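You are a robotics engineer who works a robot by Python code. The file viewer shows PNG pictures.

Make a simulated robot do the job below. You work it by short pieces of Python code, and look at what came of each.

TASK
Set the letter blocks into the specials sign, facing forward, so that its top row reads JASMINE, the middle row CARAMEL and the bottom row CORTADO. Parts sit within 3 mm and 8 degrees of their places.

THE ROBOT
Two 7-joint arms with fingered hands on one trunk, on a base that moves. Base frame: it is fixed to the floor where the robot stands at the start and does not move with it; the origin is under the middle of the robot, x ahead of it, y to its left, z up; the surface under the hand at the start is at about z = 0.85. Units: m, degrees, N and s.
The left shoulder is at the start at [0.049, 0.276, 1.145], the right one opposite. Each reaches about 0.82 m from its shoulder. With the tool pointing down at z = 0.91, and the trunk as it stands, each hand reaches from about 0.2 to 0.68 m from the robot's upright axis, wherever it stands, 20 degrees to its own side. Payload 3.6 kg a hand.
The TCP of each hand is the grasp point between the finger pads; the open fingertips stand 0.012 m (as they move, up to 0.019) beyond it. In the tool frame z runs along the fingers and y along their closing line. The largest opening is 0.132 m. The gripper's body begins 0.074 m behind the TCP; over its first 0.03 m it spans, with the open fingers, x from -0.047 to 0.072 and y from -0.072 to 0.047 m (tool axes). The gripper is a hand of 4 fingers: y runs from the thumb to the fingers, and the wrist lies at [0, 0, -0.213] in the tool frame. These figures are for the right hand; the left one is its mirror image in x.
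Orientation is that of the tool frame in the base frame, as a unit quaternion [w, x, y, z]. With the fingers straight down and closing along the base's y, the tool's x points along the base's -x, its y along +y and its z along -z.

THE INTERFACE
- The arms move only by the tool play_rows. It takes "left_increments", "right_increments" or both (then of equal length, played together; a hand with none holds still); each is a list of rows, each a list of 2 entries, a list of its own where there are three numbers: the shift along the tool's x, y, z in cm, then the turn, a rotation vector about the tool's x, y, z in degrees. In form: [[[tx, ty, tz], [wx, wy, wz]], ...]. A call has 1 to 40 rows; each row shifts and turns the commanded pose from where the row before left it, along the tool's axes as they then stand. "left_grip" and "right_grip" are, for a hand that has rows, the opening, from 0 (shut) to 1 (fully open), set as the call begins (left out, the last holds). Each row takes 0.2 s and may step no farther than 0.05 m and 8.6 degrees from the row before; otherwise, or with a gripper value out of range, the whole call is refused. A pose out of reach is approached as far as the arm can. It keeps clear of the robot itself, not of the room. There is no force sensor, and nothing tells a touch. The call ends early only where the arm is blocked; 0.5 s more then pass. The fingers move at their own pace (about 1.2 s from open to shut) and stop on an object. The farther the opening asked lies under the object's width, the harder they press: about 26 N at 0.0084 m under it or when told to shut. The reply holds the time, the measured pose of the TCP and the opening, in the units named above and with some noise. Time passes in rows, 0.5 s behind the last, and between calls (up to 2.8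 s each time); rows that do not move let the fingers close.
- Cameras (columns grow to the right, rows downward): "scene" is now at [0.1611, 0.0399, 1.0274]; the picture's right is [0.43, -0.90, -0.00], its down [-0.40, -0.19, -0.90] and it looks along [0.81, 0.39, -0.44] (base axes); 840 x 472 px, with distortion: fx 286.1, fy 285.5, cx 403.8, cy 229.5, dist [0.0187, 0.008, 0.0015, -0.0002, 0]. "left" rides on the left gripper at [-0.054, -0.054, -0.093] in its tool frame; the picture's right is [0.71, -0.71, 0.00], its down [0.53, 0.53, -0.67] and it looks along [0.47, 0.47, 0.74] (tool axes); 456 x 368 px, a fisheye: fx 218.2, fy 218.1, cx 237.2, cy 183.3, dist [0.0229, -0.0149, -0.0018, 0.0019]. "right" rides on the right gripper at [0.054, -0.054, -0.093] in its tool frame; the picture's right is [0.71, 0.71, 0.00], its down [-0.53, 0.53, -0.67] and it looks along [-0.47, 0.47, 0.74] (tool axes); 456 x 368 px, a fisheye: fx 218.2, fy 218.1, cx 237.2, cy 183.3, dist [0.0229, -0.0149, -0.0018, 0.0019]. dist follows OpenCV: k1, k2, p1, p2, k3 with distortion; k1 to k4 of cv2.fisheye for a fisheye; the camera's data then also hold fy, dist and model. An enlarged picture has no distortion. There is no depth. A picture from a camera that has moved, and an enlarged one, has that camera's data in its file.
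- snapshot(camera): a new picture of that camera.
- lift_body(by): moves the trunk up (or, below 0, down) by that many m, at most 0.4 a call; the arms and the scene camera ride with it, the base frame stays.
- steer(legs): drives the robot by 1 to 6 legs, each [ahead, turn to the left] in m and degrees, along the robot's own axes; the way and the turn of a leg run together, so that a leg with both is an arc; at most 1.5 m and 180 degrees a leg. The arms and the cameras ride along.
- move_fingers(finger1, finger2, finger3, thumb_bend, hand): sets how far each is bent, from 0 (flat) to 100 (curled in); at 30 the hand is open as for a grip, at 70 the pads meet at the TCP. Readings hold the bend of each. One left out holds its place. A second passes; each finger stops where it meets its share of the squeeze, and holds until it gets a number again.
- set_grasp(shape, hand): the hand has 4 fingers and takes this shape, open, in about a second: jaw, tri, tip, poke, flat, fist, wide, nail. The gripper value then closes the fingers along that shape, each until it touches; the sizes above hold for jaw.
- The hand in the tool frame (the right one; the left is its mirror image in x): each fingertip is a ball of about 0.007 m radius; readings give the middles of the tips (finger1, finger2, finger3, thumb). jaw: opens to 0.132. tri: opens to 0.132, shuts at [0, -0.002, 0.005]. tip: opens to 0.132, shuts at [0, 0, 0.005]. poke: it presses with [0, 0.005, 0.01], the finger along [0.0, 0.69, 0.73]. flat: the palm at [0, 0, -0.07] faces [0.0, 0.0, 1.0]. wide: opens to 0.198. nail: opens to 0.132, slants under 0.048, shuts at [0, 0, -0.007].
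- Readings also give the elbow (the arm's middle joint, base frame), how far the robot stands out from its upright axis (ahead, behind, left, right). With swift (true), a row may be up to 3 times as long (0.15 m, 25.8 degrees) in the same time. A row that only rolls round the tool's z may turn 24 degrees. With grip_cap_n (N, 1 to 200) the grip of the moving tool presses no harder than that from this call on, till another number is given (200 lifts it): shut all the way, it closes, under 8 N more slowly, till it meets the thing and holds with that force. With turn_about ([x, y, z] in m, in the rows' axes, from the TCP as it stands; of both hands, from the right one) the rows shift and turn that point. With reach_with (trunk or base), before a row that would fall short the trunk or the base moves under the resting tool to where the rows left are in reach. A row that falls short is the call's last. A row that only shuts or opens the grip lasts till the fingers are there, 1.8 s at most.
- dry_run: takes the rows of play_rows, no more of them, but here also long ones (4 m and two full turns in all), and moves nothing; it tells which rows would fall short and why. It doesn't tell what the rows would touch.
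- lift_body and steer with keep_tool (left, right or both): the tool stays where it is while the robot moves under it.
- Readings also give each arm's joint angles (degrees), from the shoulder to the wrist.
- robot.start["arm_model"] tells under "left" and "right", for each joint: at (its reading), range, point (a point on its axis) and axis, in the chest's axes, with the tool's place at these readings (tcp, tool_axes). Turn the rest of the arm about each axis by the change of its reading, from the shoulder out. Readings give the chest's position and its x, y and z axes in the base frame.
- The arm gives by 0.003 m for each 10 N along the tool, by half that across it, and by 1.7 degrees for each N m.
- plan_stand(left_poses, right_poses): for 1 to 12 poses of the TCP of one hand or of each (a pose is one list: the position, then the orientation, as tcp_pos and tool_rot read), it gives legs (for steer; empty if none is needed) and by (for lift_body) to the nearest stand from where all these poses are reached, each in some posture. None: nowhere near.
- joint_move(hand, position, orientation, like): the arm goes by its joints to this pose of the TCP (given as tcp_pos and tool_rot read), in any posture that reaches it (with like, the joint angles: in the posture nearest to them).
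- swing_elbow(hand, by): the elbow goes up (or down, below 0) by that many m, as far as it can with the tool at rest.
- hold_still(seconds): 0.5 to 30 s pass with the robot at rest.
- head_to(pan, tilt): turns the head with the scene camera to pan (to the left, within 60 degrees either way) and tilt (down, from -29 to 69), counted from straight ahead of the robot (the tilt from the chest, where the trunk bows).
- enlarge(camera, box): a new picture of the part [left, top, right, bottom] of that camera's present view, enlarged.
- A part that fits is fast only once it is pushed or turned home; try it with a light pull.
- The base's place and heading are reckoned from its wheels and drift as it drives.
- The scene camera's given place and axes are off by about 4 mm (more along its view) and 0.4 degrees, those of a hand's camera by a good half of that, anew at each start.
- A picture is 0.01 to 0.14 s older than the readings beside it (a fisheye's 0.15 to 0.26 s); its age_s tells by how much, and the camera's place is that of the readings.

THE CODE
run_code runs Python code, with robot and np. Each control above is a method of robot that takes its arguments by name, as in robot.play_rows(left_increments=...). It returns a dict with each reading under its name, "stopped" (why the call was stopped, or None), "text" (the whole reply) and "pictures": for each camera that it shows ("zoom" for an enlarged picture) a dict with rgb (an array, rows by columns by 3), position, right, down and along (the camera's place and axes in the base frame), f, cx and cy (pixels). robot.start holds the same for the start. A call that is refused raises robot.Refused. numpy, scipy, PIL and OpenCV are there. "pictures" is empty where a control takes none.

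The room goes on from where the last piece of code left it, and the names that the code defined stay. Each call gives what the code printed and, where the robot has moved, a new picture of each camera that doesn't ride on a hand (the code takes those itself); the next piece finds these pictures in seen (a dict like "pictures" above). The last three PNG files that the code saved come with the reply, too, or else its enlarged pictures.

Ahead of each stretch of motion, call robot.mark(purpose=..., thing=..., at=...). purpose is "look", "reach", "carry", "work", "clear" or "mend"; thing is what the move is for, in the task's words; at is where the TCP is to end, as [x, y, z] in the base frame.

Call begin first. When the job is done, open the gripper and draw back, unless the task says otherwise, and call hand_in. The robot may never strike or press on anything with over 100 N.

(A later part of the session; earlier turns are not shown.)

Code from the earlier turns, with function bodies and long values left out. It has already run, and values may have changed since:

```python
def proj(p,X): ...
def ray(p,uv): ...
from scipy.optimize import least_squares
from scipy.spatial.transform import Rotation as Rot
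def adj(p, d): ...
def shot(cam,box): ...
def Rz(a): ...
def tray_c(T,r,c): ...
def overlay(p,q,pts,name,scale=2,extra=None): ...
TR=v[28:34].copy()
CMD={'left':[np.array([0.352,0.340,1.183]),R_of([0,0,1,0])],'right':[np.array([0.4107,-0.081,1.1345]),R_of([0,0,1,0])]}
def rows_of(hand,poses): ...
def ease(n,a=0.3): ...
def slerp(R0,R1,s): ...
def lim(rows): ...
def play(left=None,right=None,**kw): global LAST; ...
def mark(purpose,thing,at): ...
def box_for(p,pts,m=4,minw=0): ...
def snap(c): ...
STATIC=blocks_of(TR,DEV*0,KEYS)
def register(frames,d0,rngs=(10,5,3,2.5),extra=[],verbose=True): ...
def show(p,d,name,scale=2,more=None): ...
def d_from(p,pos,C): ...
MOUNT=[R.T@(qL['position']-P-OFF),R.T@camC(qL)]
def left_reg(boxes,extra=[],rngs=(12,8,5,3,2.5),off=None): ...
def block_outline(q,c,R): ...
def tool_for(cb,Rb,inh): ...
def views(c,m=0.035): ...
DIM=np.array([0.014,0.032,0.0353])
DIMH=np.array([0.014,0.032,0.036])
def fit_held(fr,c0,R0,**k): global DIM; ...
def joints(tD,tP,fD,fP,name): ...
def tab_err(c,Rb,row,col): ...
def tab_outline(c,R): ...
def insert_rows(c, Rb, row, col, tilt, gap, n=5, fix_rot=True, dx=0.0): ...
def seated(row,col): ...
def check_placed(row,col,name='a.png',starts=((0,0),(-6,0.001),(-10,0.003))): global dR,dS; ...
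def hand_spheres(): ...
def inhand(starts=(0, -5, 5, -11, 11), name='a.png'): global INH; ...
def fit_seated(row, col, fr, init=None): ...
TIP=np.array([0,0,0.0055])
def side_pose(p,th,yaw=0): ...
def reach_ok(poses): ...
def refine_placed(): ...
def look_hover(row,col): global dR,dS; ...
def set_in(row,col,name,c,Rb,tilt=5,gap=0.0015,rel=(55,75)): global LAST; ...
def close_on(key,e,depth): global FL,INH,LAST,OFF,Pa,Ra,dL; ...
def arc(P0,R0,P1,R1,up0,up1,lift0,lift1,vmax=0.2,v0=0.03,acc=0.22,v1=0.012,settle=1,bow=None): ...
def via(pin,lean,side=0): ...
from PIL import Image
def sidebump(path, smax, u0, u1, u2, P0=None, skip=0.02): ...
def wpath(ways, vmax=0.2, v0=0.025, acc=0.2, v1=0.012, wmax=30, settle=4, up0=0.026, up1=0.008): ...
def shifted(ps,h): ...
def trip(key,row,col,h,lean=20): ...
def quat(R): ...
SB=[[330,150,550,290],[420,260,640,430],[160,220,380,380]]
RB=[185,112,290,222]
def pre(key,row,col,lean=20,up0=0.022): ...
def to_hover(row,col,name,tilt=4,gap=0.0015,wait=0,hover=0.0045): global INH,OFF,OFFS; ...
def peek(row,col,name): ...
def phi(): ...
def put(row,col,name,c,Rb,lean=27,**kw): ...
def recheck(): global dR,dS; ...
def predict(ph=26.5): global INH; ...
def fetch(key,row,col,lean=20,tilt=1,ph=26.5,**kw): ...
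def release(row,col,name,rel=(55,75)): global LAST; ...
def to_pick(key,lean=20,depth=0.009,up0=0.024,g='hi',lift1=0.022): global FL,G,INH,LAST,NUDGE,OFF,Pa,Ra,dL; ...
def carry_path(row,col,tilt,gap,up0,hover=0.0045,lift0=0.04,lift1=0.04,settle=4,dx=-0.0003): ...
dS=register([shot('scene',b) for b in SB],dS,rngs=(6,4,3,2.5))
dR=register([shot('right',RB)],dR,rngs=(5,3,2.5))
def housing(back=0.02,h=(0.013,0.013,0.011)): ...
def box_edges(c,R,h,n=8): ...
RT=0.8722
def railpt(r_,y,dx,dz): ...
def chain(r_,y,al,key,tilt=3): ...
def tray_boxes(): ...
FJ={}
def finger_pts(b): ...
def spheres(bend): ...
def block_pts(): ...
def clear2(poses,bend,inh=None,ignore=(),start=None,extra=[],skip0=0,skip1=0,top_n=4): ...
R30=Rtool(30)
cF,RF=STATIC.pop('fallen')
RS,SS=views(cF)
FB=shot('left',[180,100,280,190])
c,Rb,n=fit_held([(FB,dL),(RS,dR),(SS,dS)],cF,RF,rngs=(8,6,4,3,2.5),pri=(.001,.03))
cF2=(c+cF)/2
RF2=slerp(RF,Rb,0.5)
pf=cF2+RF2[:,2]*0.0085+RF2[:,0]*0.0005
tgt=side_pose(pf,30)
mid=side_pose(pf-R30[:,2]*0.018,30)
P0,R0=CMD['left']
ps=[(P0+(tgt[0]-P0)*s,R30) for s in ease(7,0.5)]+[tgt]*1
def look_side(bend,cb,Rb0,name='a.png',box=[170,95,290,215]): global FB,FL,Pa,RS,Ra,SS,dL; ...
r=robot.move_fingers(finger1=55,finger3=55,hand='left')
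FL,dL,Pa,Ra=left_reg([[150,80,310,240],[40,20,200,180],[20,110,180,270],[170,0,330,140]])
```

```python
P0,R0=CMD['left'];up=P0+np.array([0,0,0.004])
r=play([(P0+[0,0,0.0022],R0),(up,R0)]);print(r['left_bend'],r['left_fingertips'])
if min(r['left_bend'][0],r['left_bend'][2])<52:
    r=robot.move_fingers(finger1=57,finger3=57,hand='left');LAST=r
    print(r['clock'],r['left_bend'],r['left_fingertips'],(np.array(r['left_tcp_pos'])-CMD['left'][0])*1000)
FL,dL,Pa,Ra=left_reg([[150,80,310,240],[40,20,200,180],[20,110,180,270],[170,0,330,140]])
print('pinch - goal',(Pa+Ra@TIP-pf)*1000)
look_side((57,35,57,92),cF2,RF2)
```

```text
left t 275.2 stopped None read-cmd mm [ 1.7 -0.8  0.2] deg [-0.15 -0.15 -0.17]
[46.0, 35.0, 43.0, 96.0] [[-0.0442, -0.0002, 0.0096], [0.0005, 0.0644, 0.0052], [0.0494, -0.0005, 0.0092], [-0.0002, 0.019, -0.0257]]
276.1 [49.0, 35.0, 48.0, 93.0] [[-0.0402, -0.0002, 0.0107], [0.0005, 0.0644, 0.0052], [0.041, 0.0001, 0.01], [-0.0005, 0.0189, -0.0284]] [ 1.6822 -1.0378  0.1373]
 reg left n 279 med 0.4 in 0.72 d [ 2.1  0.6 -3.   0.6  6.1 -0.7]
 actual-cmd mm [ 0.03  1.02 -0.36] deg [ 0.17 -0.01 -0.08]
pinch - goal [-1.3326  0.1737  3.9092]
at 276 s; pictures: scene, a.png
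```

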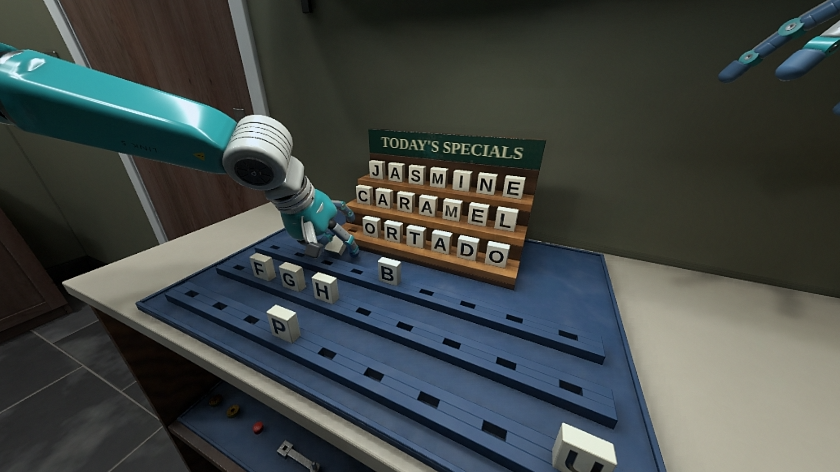

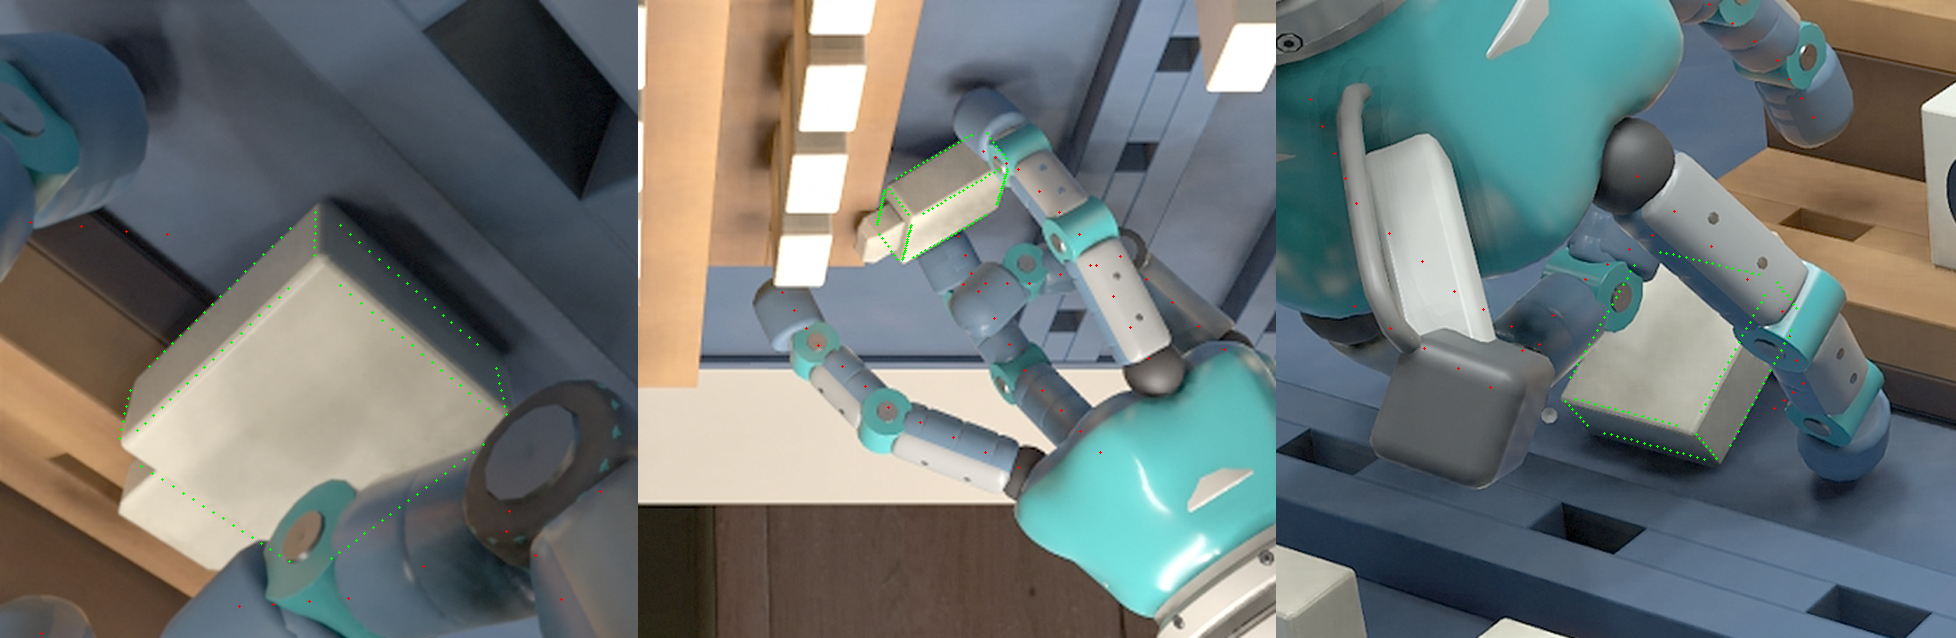

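```python
r=robot.move_fingers(finger1=60,finger3=60,hand='left');LAST=r
print(r['clock'],r['left_bend'],r['left_fingertips'],(np.array(r['left_tcp_pos'])-CMD['left'][0])*1000)
print(r['text'][:600])
look_side((57,35,57,92),cF2,RF2)
```

```text
277.4 [56.0, 35.0, 55.0, 92.0] [[-0.0294, 0.0002, 0.0077], [0.0005, 0.0644, 0.0052], [0.0287, 0.0001, 0.0081], [-0.0005, 0.0189, -0.0284]] [ 1.6822 -1.0378  0.1373]
clock: 277.4
left_tcp_pos: [0.5173, 0.3487, 0.8791]
left_tool_rot: [0.186, 0.687, 0.679, 0.182]
left_opening: 0.035
left_shape: fingers
left_bend: [56.0, 35.0, 55.0, 92.0]
left_fingertips: [[-0.0294, 0.0002, 0.0077], [0.0005, 0.0644, 0.0052], [0.0287, 0.0001, 0.0081], [-0.0005, 0.0189, -0.0284]]
left_joint angles: [50.2, 68.2, -70.6, 104.9, -133.6, 52.7, -118.3]
left_elbow: [0.2122, 0.5358, 1.1669]
right_tcp_pos: [0.6172, -0.1868, 1.1314]
right_tool_rot: [0.068, -0.377, 0.909, 0.161]
right_opening: 0.1316
right_shape: jaw
right_bend: [30.0, 30.0, 30.0, 30.0]
right_fingertips: [[0.071, 0.0003,
at 277 s; pictures: scene, a.png
```

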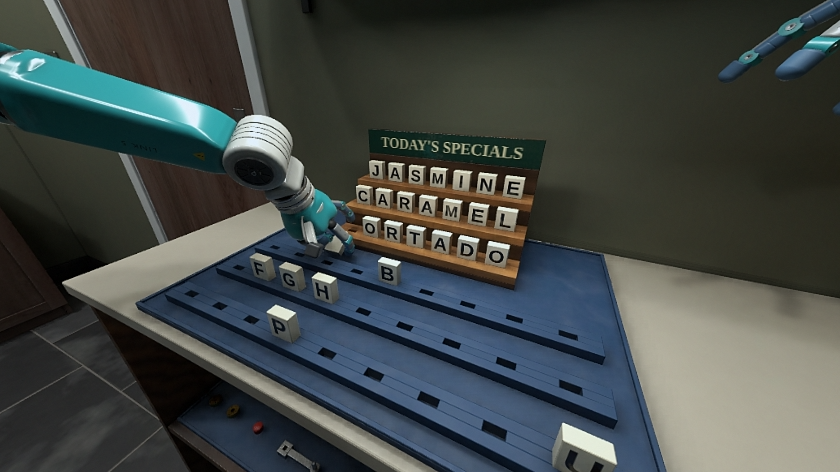

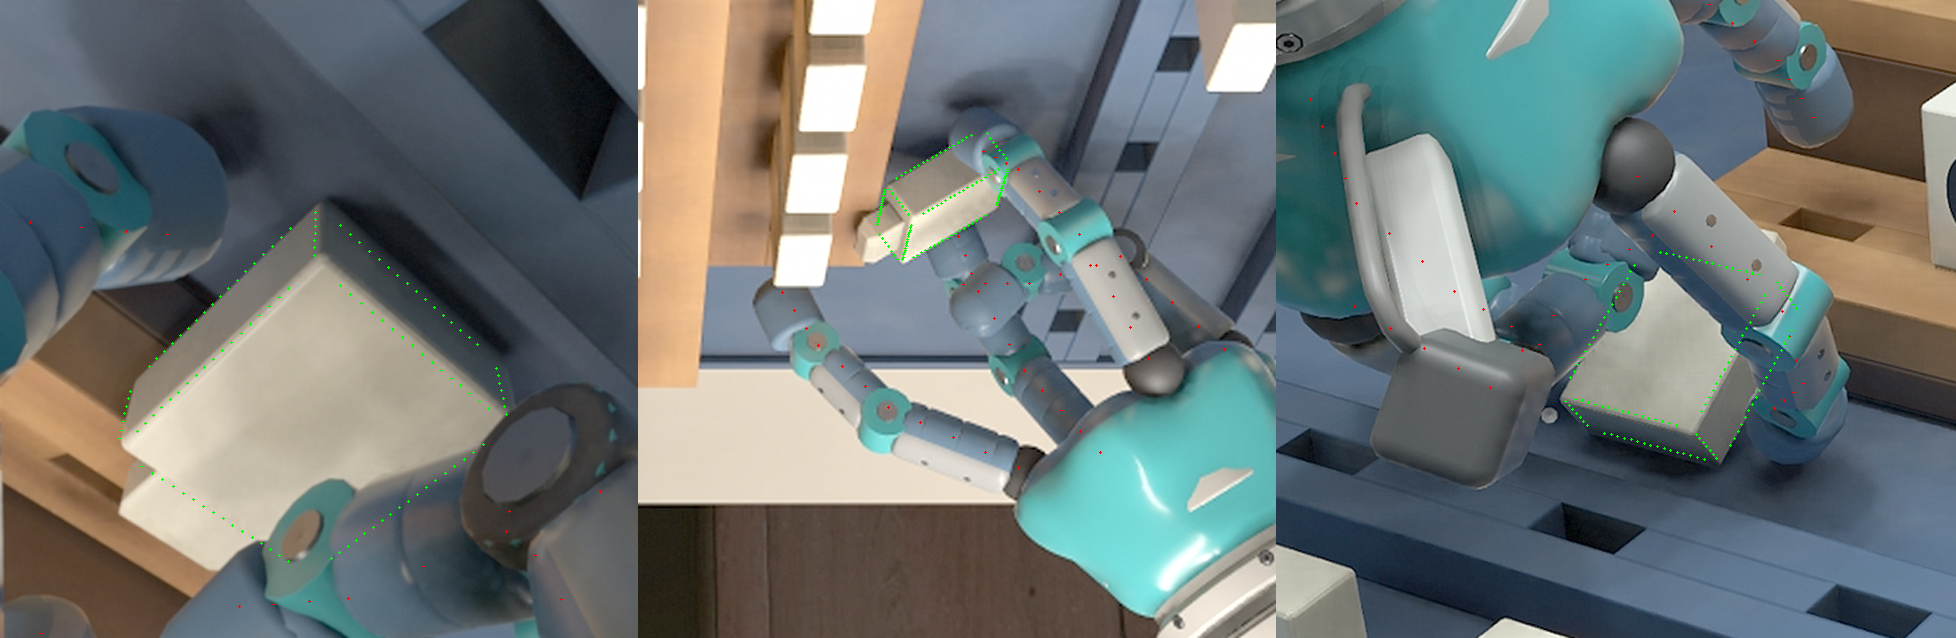

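```python
P0,R0=CMD['left'];dn=P0+R30[:,2]*0.0026-R30[:,1]*0.0003
r=play([(P0+(dn-P0)*0.6,R0),(dn,R0)]);print(r['left_bend'],r['left_fingertips'])
FL,dL,Pa,Ra=left_reg([[150,80,310,240],[40,20,200,180],[20,110,180,270],[170,0,330,140]])
tp=np.array(r['left_fingertips']);m_=(tp[0]+tp[2])/2;print('tips mid in block frame',RF2.T@(Pa+Ra@m_-cF2)*1000)
r=robot.move_fingers(finger1=64,finger3=64,hand='left');LAST=r
print(r['clock'],r['left_bend'],r['left_fingertips'],r['left_opening'])
look_side((61,35,61,92),cF2,RF2)
```

```text
left t 278.3 stopped None read-cmd mm [ 1.5 -2.1 -0.5] deg [-0.15 -0.15 -0.17]
[59.0, 35.0, 59.0, 94.0] [[-0.0235, -0.0007, 0.0057], [0.0005, 0.0644, 0.0052], [0.0241, -0.0014, 0.006], [0.0001, 0.0185, -0.0271]]
 reg left n 270 med 0.42 in 0.77 d [ 2.6 -0.5 -2.   0.1  2.2 -5. ]
 actual-cmd mm [ 0.15  0.68 -0.52] deg [ 0.03 -0.27 -0.15]
tips mid in block frame [1.4124 0.1138 8.9732]
279.6 [61.0, 35.0, 60.0, 92.0] [[-0.0227, 0.0, 0.0063], [0.0005, 0.0644, 0.0052], [0.0214, 0.0002, 0.0068], [0.0003, 0.0192, -0.0237]] 0.0262
at 280 s; pictures: scene, a.png
```

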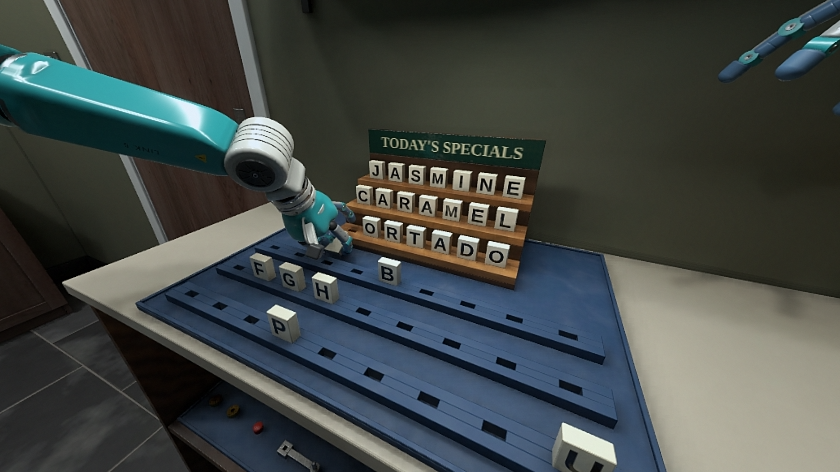

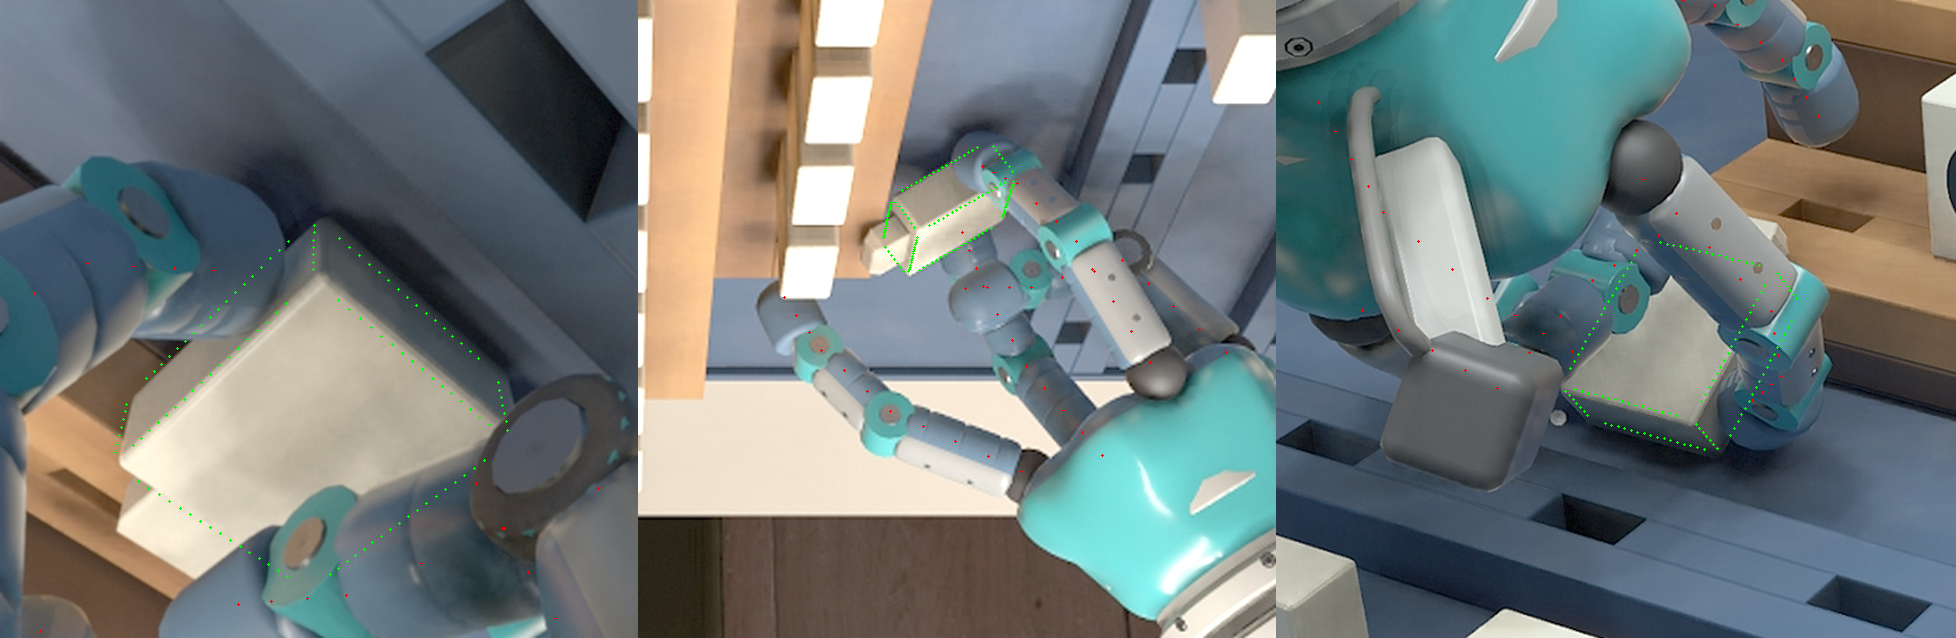

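```python
q=adj(RS,dR)
def on_tool_plane(u,x0):
    d=ray(q,np.array([u],float))[0];o=q['position'];n=Ra[:,0];t=((Pa+Ra[:,0]*x0-o)@n)/(d@n);return Ra.T@(o+t*d-Pa)
for nm_,u in dict(thDIP=(1031,271),thPIP=(1130,247),f2DIP=(820,345),f2PIP=(890,412),thtip=(975,298)).items():
    print(nm_,(on_tool_plane(((u[0]-638)/1.4,u[1]/1.4),-0.008 if nm_!='thtip' else 0)*1000).round(1))
print(finger_pts(35))
STATIC.pop('fallen',None)
FL,dL,Pa,Ra=left_reg([[150,80,310,240],[40,20,200,180],[20,110,180,270],[170,0,330,140]],extra=[(cF2,RF2,DIM/2+0.004)])
RS,SS=views(cF2);FB=shot('left',[180,100,290,210])
c,Rb,n=fit_held([(FB,dL),(RS,dR),(SS,dS)],cF2,RF2,rngs=(10,6,4,3,2.5),pri=(.001,.03))
print((c-cF2)*1000,Rot.from_matrix(Rb@RF2.T).as_rotvec(degrees=True),n)
INH=[Ra.T@(c-Pa),Ra.T@Rb];OFF=Pa-CMD['left'][0];print(INH,phi())
```

```text
thDIP [ -8.    1.2 -24.8]
thPIP [ -8.  -28.3 -33. ]
f2DIP [ -8.   66.9 -13.8]
f2PIP [ -8.   60.7 -41. ]
thtip [  0.   17.2 -21.3]
(array([ 0.0581, -0.0384]), array([ 0.0651, -0.0125]), array([0.0655, 0.007 ]))
 reg left n 266 med 0.35 in 0.74 d [ 2.5 -1.5 -2.   0.1  2.7 -5. ]
 actual-cmd mm [-0.02  0.43 -1.15] deg [ 0.05 -0.3  -0.11]
 block fit [('left', 29, 25, 0.16), ('right', 28, 20, 0.12), ('scene', 9, 2, 2.32)]
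[-0.6499  0.9188 -1.1425] [-0.1443 -0.8574 -1.0231] 47
[array([0.0015, 0.0073, 0.0072]), array([[ 0.0171,  0.9999, -0.0007],
       [-0.041 ,  0.    , -0.9992],
       [-0.999 ,  0.0171,  0.041 ]])] -92.35199860281047
at 280 s; pictures: 1734_zoom.png, 1735_zoom.png, 1736_zoom.png
```

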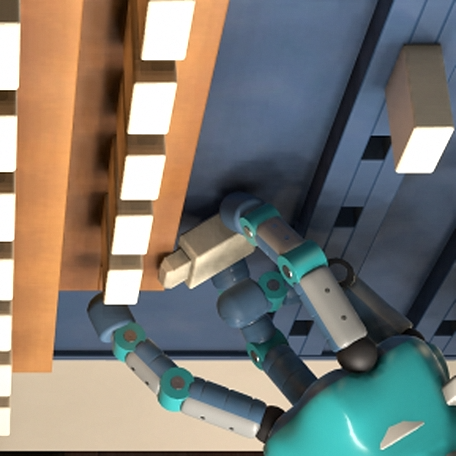

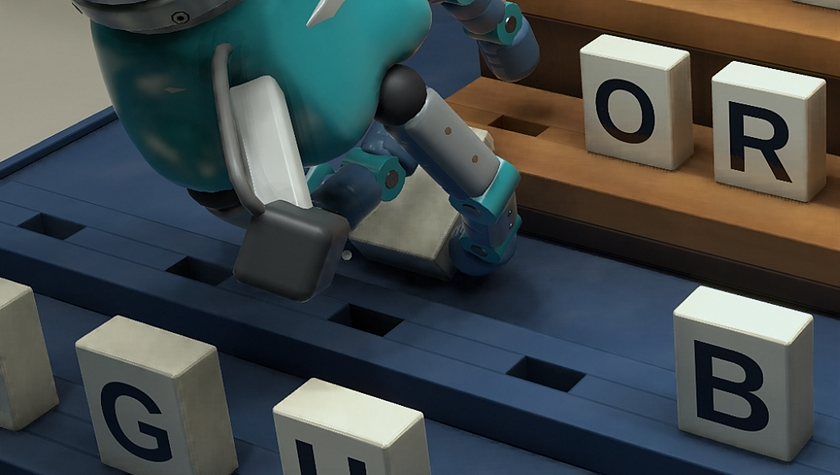

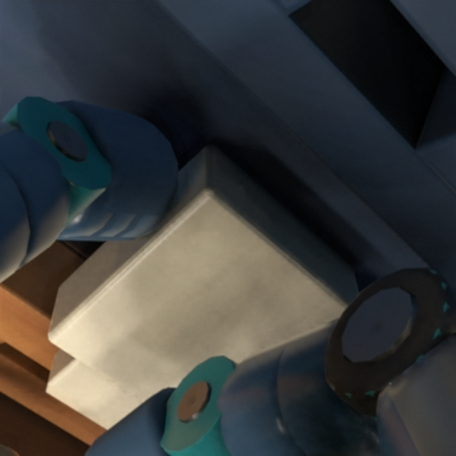

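```python
FJ[92]=(np.array([0.0283,-0.033]),np.array([-0.001,-0.025]),np.array([-0.019,-0.025]))
TIP=np.array([0,0,0.0065])
Rflat=Rz(TR[3])@Rot.from_rotvec([0,-np.pi/2,0]).as_matrix()
s15=tray_c(TR,1,5);cflat=np.array([s15[0]-0.016-0.013+0.018,s15[1],RT+0.007])
OFF=np.array([0.0003,0.0009,0.0])
Pl,Rl=tool_for(cflat+[0,0,0.007],Rflat,INH);Pl=Pl-OFF
path=wpath([tuple(CMD['left']),side_pose([0.497,0.325,0.928],24),side_pose([0.425,0.215,0.935],6),(Pl,Rl)],up0=0.016,up1=0.008,v0=0.02,settle=4,vmax=0.18)
print(len(path),np.round(lim(rows_of('left',path)),1),reach_ok(path))
cl=clear2(path,(61,35,61,92),INH,skip0=0.014,skip1=0.004,top_n=6);print(cl)
for p,R in path: print((p+R@TIP).round(3),end=' ')
```

```text
18 [3.4 5. ] (True, 'every row is in reach')
[(0.0117, ('block', ('rail', 1)), 12), (0.0118, ('f2', ('rail', 2)), 12), (0.0121, ('block', ('sign', 0)), 1), (0.0126, ('f1', ('rail', 1)), 12), (0.0133, ('f3', ('rail', 1)), 12), (0.0157, ('f2', ('sign', 1)), 1)]
[0.52  0.35  0.878] [0.519 0.349 0.893] [0.512 0.341 0.911] [0.497 0.324 0.928] [0.478 0.299 0.941] [0.46  0.271 0.944] [0.442 0.242 0.941] [0.424 0.214 0.935] [0.408 0.189 0.929] [0.394 0.17  0.923] [0.384 0.156 0.913] [0.38  0.149 0.902] [0.379 0.149 0.892] [0.379 0.149 0.887] [0.379 0.149 0.887] [0.379 0.149 0.887] [0.379 0.149 0.887] [0.379 0.149 0.887]
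at 280 s; pictures: scene
```

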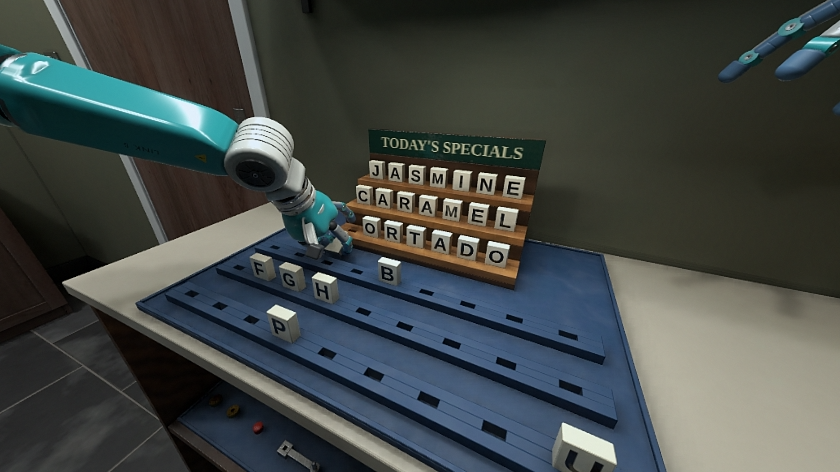

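```python
def inhand2(box=[180,100,290,210],name='c.png',starts=(0,-5,5)):
    global INH
    P,R=CMD['left'];P=P+OFF;FB=shot('left',box);d=d_from(FB,P+R@MOUNT[0],R@MOUNT[1]);c,Rb=P+R@INH[0],R@INH[1];best=None;pv=P+R@TIP
    for a in starts:
        Q=Rot.from_rotvec(Rb[:,1]*np.radians(a)).as_matrix()
        o=fit_held([(FB,d)],pv+Q@(c-pv),Q@Rb,rngs=(16,10,6,4,3,2.5),verbose=False,pri=(.0015,.06))
        if best is None or o[2]>best[2]: best=o
    c,Rb,n=best;old=INH;INH=[R.T@(c-P),R.T@Rb]
    print(' inhand n',n,(INH[0]*1000).round(2),'phi',phi().round(1),'change',((INH[0]-old[0])*1000).round(2),Rot.from_matrix(old[1].T@INH[1]).as_rotvec(degrees=True).round(1))
    p2=dict(FB);p2['rgb']=(255*(FB['rgb']/255.)**0.6).astype(np.uint8);overlay(p2,adj(FB,d),np.r_[block_outline(adj(FB,d),c,Rb),tab_outline(c,Rb)],name,1.5)
    return n
mark('mend','fallen letter block C',Pl)
r=play([tuple(CMD['left'])]*2+path[:1]);print(r['left_bend'],r['left_fingertips'],r['left_opening'])
inhand2()
```

```text
left t 280.6 stopped None read-cmd mm [ 1.5 -0.7  0.8] deg [ 0.03 -0.18 -0.21]
[60.0, 35.0, 60.0, 96.0] [[-0.0209, -0.0006, 0.0072], [0.0005, 0.0644, 0.0052], [0.0214, 0.0002, 0.0068], [-0.0005, 0.019, -0.0208]] 0.0253
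 inhand n 26 [1.52 7.39 9.8 ] phi -87.5 change [0.06 0.13 2.57] [-0.9  4.8  2.4]
at 281 s; pictures: scene, c.png
```

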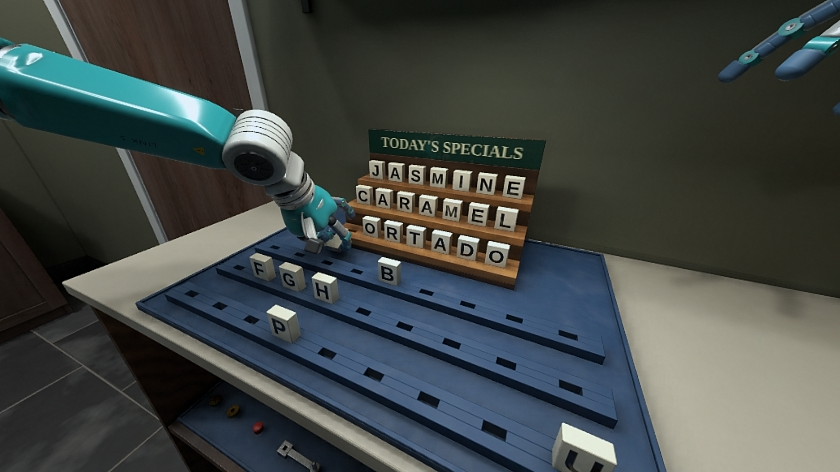

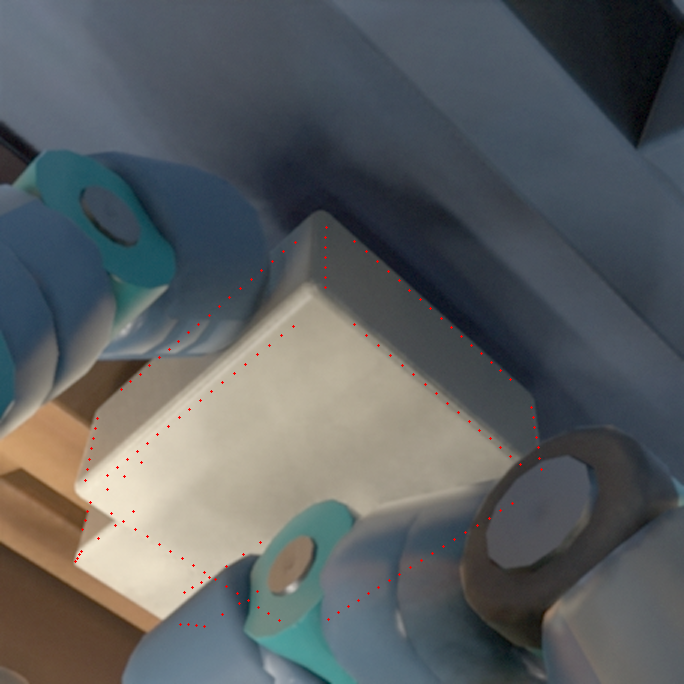

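```python
P,R=CMD['left'];cg,Rg=P+OFF+R@INH[0],R@INH[1]
FL,dL,Pa,Ra=left_reg([[150,80,310,240],[40,20,200,180],[20,110,180,270],[170,0,330,140]],extra=[(cg,Rg,DIM/2+0.006)])
RS,SS=views(cg);FB=shot('left',[180,100,290,210])
ims=[(255*(p['rgb']/255.)**0.6).astype(np.uint8) for p in (FB,RS,SS)]
Image.fromarray(np.hstack([ims[0],ims[1],ims[2][:456,250:650]])).resize((1968,684),Image.BICUBIC).save('a.png')
```

```text
 reg left n 289 med 0.31 in 0.79 d [ 3.6 -1.3 -1.9  3.6  7.1 -1.4]
 actual-cmd mm [ 0.21  1.93 -1.82] deg [ 0.22  0.03 -0.09]
at 281 s; pictures: a.png
```

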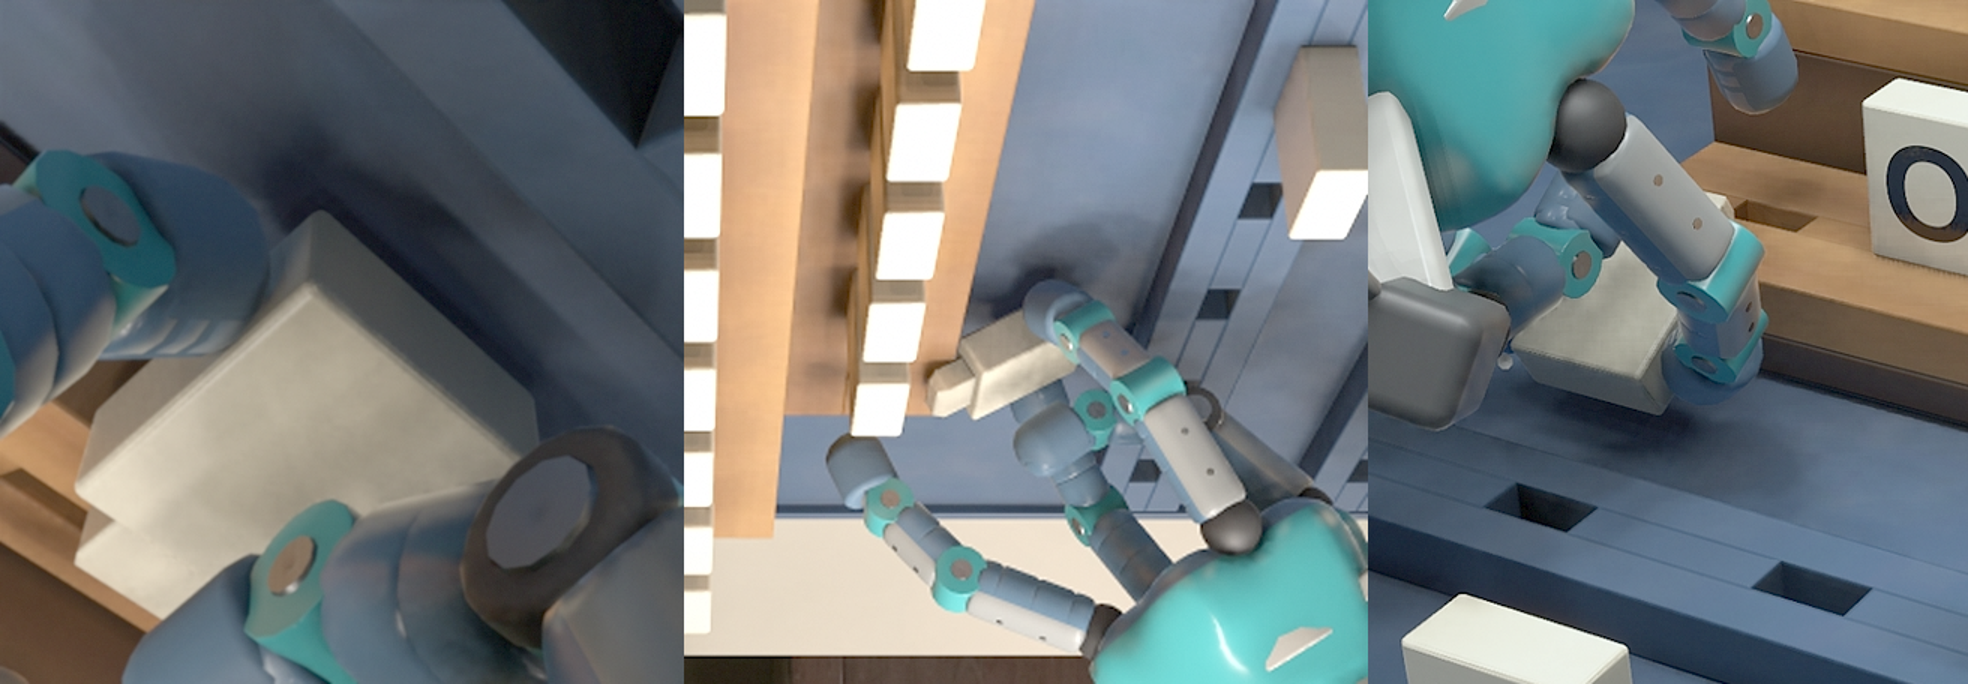

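```python
A0=FB['rgb'].copy()
r=robot.hold_still(seconds=0.6);LAST=r;print(r['clock'],r['left_bend'],r['left_fingertips'],r['left_opening'])
FB=shot('left',[180,100,290,210]);A1=FB['rgb']
g=lambda a:(255*(a/255.)**0.6).astype(np.uint8)
mix=np.dstack([g(A0).mean(2),g(A1).mean(2),g(A1).mean(2)]).astype(np.uint8)
Image.fromarray(np.hstack([g(A1),mix])).resize((1824,912),Image.BICUBIC).save('a.png')
```

```text
281.2 [60.0, 35.0, 60.0, 94.0] [[-0.0209, -0.0006, 0.0072], [0.0005, 0.0644, 0.0052], [0.0214, 0.0002, 0.0068], [-0.0005, 0.019, -0.0208]] 0.0252
at 281 s; pictures: scene, a.png
```

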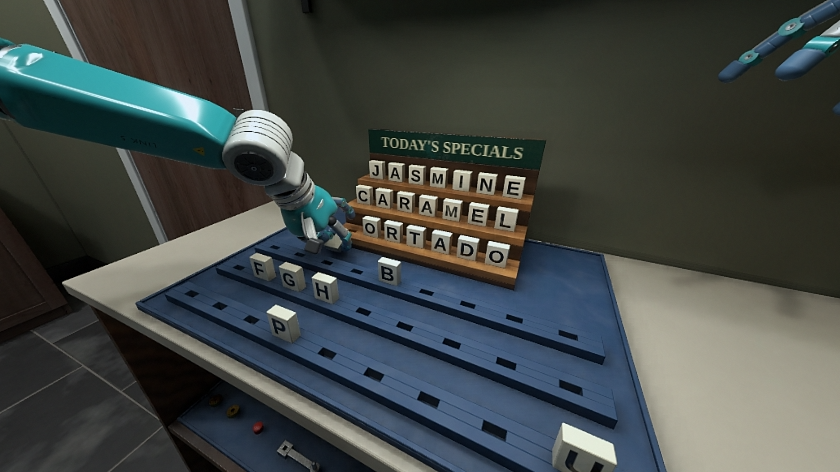

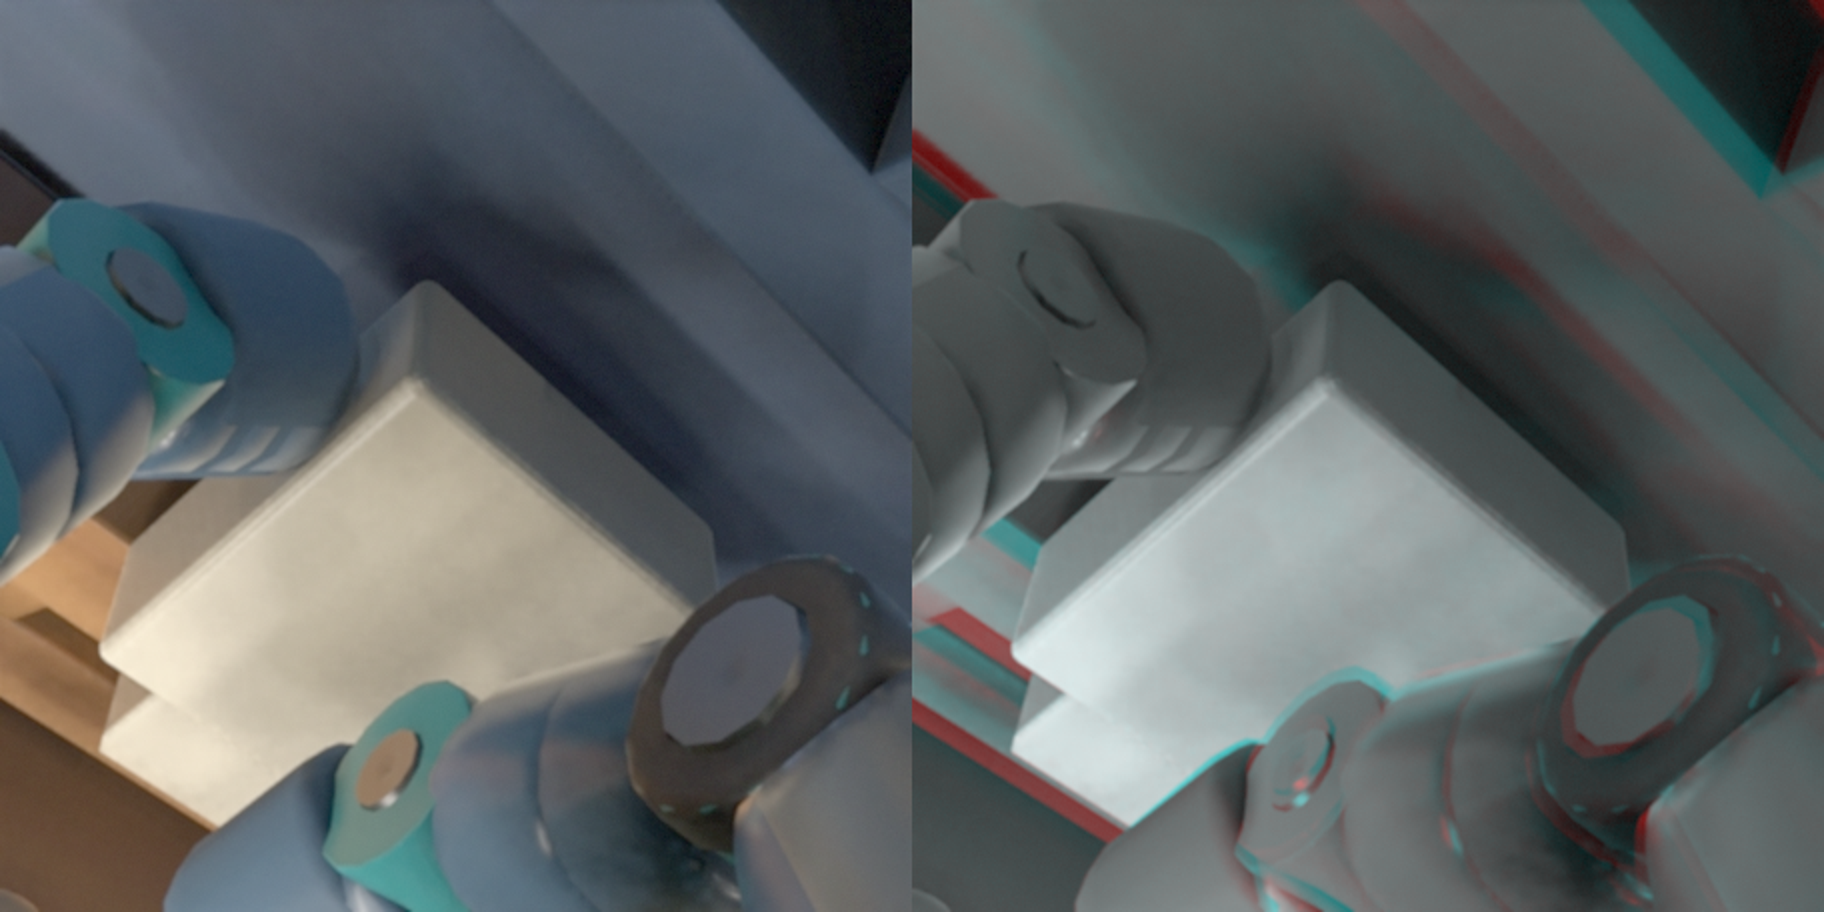

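```python
P,R=CMD['left'];Pq=P+OFF;d=d_from(FB,Pq+R@MOUNT[0],R@MOUNT[1]);q=adj(FB,d)
h=DIMH/2-0.0005
cs=np.array([[-1,-1,1],[1,-1,1],[1,-1,-1],[-1,-1,-1],[-1,1,1]])*h;us=(np.array([[428,280],[415,385],[100,652],[130,545],[712,530]])+0.5)/2-0.5
def pnp(q,cs,us,c0,R0):
    f=lambda x:np.r_[(proj(q,c0+x[:3]+cs@(Rot.from_rotvec(x[3:]).as_matrix()@R0).T)-us).ravel(),x[:3]/0.003]
    o=least_squares(f,np.zeros(6),x_scale=[.001]*3+[.03]*3);print(' pnp res',np.abs(o.fun[:-3]).max().round(1));return c0+o.x[:3],Rot.from_rotvec(o.x[3:]).as_matrix()@R0
c,Rb=pnp(q,cs,us,Pq+R@INH[0],R@INH[1]);INH=[R.T@(c-Pq),R.T@Rb];print(INH,phi())
FL,dL,Pa,Ra=left_reg([[150,80,310,240],[40,20,200,180],[20,110,180,270],[170,0,330,140]],extra=[(c,Rb,DIM/2+0.006)])
RS,SS=views(c)
c,Rb,n=fit_held([(FB,dL),(RS,dR)],Pa+Ra@INH[0],Ra@INH[1],rngs=(5,4,3,2.5),pri=(.0007,.02));INH=[Ra.T@(c-Pa),Ra.T@Rb];print(INH,phi())
ims=[]
for p,d in ((FB,dL),(RS,dR),(SS,dS)):
    p2=dict(p);p2['rgb']=g(p['rgb']);ims.append(overlay(p2,adj(p,d),np.r_[block_outline(adj(p,d),c,Rb),tab_outline(c,Rb)],None,1.4))
Image.fromarray(np.hstack([ims[0],ims[1],ims[2][:638,300:950]])).save('a.png')
```

```text
pnp res 0.7
[array([0.0001, 0.0065, 0.0081]), array([[ 0.0053,  0.9999, -0.0096],
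       [ 0.0626, -0.01  , -0.998 ],
       [-0.998 ,  0.0047, -0.0627]])] -86.40904285633115
 reg left n 307 med 0.3 in 0.81 d [ 2.2  0.5 -3.   3.6  5.9 -2.3]
 actual-cmd mm [0.48 1.24 0.38] deg [ 0.13 -0.01 -0.12]
 block fit [('left', 27, 27, 0.06), ('right', 30, 20, 0.64)]
[array([0.0005, 0.0071, 0.009 ]), array([[ 0.0161,  0.9999, -0.0001],
       [ 0.046 , -0.0009, -0.9989],
       [-0.9988,  0.0161, -0.046 ]])] -87.36277793414048
at 281 s; pictures: a.png
```

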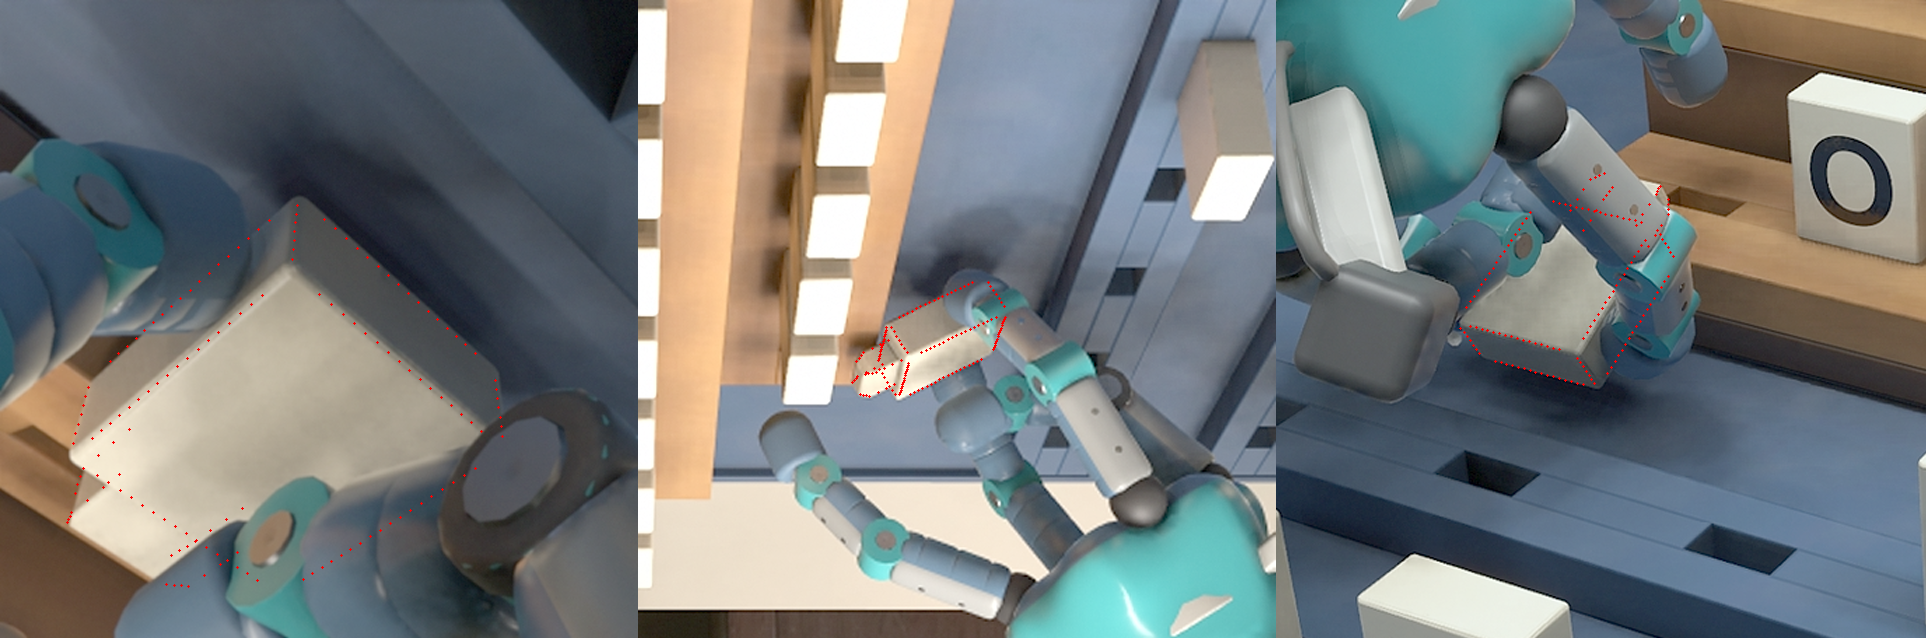

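```python
INH=[np.array([0.0004,0.0069,0.0087]),INH[1]];TIP=np.array([0,0,0.007]);OFF=np.array([0.0003,0.001,0.0])
Pl,Rl=tool_for(cflat+[0,0,0.007],Rflat,INH);Pl=Pl-OFF
path=wpath([tuple(CMD['left']),side_pose([0.497,0.325,0.928],24),side_pose([0.425,0.215,0.935],9),(Pl,Rl)],up0=0.009,up1=0.008,v0=0.03,settle=3,vmax=0.18)
ok=reach_ok(path);cl=clear2(path,(61,35,61,92),INH,skip0=0.008,skip1=0.004,top_n=4);print(len(path),np.round(lim(rows_of('left',path)),1),ok,cl)
assert ok[0] and cl[0][0]>0.007
mark('mend','fallen letter block C',Pl)
r=play(path);print(r['left_bend'],r['left_fingertips'],r['left_joint angles'],r['left_elbow'])
def meas_side(name='a.png',box=[180,100,290,210],LBs=[[150,80,310,240],[40,20,200,180],[20,110,180,270],[170,0,330,140],[100,170,280,330]],pri=(.001,.02)):
    global FL,dL,Pa,Ra,RS,SS,FB,INH,dS,dR
    P,R=CMD['left'];c,Rb=P+OFF+R@INH[0],R@INH[1];ex=[(c-Rb[:,2]*0.006,Rb,DIM/2+[0.002,0.002,0.008])]
    dS=register([shot('scene',b) for b in SB],dS,rngs=(6,4,3,2.5),extra=ex);dR=register([shot('right',RB)],dR,rngs=(5,3,2.5),extra=ex)
    FL,dL,Pa,Ra=left_reg(LBs,extra=ex)
    c,Rb=Pa+Ra@INH[0],Ra@INH[1];RS,SS=views(c);FB=shot('left',box)
    c,Rb,n=fit_held([(FB,dL),(RS,dR),(SS,dS)],c,Rb,rngs=(8,5,4,3,2.5),pri=pri);old=INH;INH=[Ra.T@(c-Pa),Ra.T@Rb]
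    print(' block',c,'in hand',(INH[0]*1000).round(2),'phi',phi().round(1),'change',((INH[0]-old[0])*1000).round(2))
    ims=[]
    for p,d in ((FB,dL),(RS,dR),(SS,dS)):
        p2=dict(p);p2['rgb']=g(p['rgb']);ims.append(show(p2,d,None,1.4,np.r_[block_outline(adj(p,d),c,Rb),tab_outline(c,Rb)]))
    h=min(i.shape[0] for i in ims);w=ims[2].shape[1]
    Image.fromarray(np.hstack([ims[0][:h],ims[1][:h],ims[2][:h,max(0,w//2-340):w//2+340]])).save(name);return c,Rb
c,Rb=meas_side();print((c-cflat)*1000,Rot.from_matrix(Rb@Rflat.T).as_rotvec(degrees=True))
```

```text
16 [3.5 4.6] (True, 'every row is in reach') [(0.009, ('block', ('sign', 0)), 0), (0.012, ('block', ('rail', 1)), 11), (0.0138, ('f1', ('rail', 1)), 11), (0.0145, ('f3', ('rail', 1)), 11)]
left t 284.5 stopped None read-cmd mm [ 3.8 -1.1  2.8] deg [-0.26 -0.11 -0.09]
[60.0, 35.0, 60.0, 95.0] [[-0.0209, -0.0006, 0.0072], [0.0004, 0.0653, 0.0048], [0.0214, 0.0002, 0.0068], [-0.0005, 0.019, -0.0208]] [63.8, 43.8, -74.7, 113.9, -111.6, 84.8, -98.3] [0.3032, 0.4275, 1.1499]
 reg scene n 492 med 0.23 in 0.85 d [ 0.1 -5.7 -5.3 -5.9  2.6  2.1]
 reg right n 367 med 0.34 in 0.83 d [-1.6  0.2  3.9  3.5 -1.3  2.5]
 reg left n 132 med 0.24 in 0.73 d [ 2.8 -0.3 -3.4  3.9  8.9 -0.7]
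 actual-cmd mm [-0.19 -0.44  3.1 ] deg [ 0.08  0.34 -0.19]
 block fit [('left', 20, 20, 0.09), ('right', 20, 10, 0.75), ('scene', 18, 17, 0.14)]
 block [0.3849 0.1492 0.8918] in hand [0.03 5.87 6.14] phi -86.8 change [-0.37 -1.03 -2.56]
[-1.6744 -1.8534 12.5743] [2.4038 0.8607 0.9307]
at 285 s; pictures: scene, a.png
```

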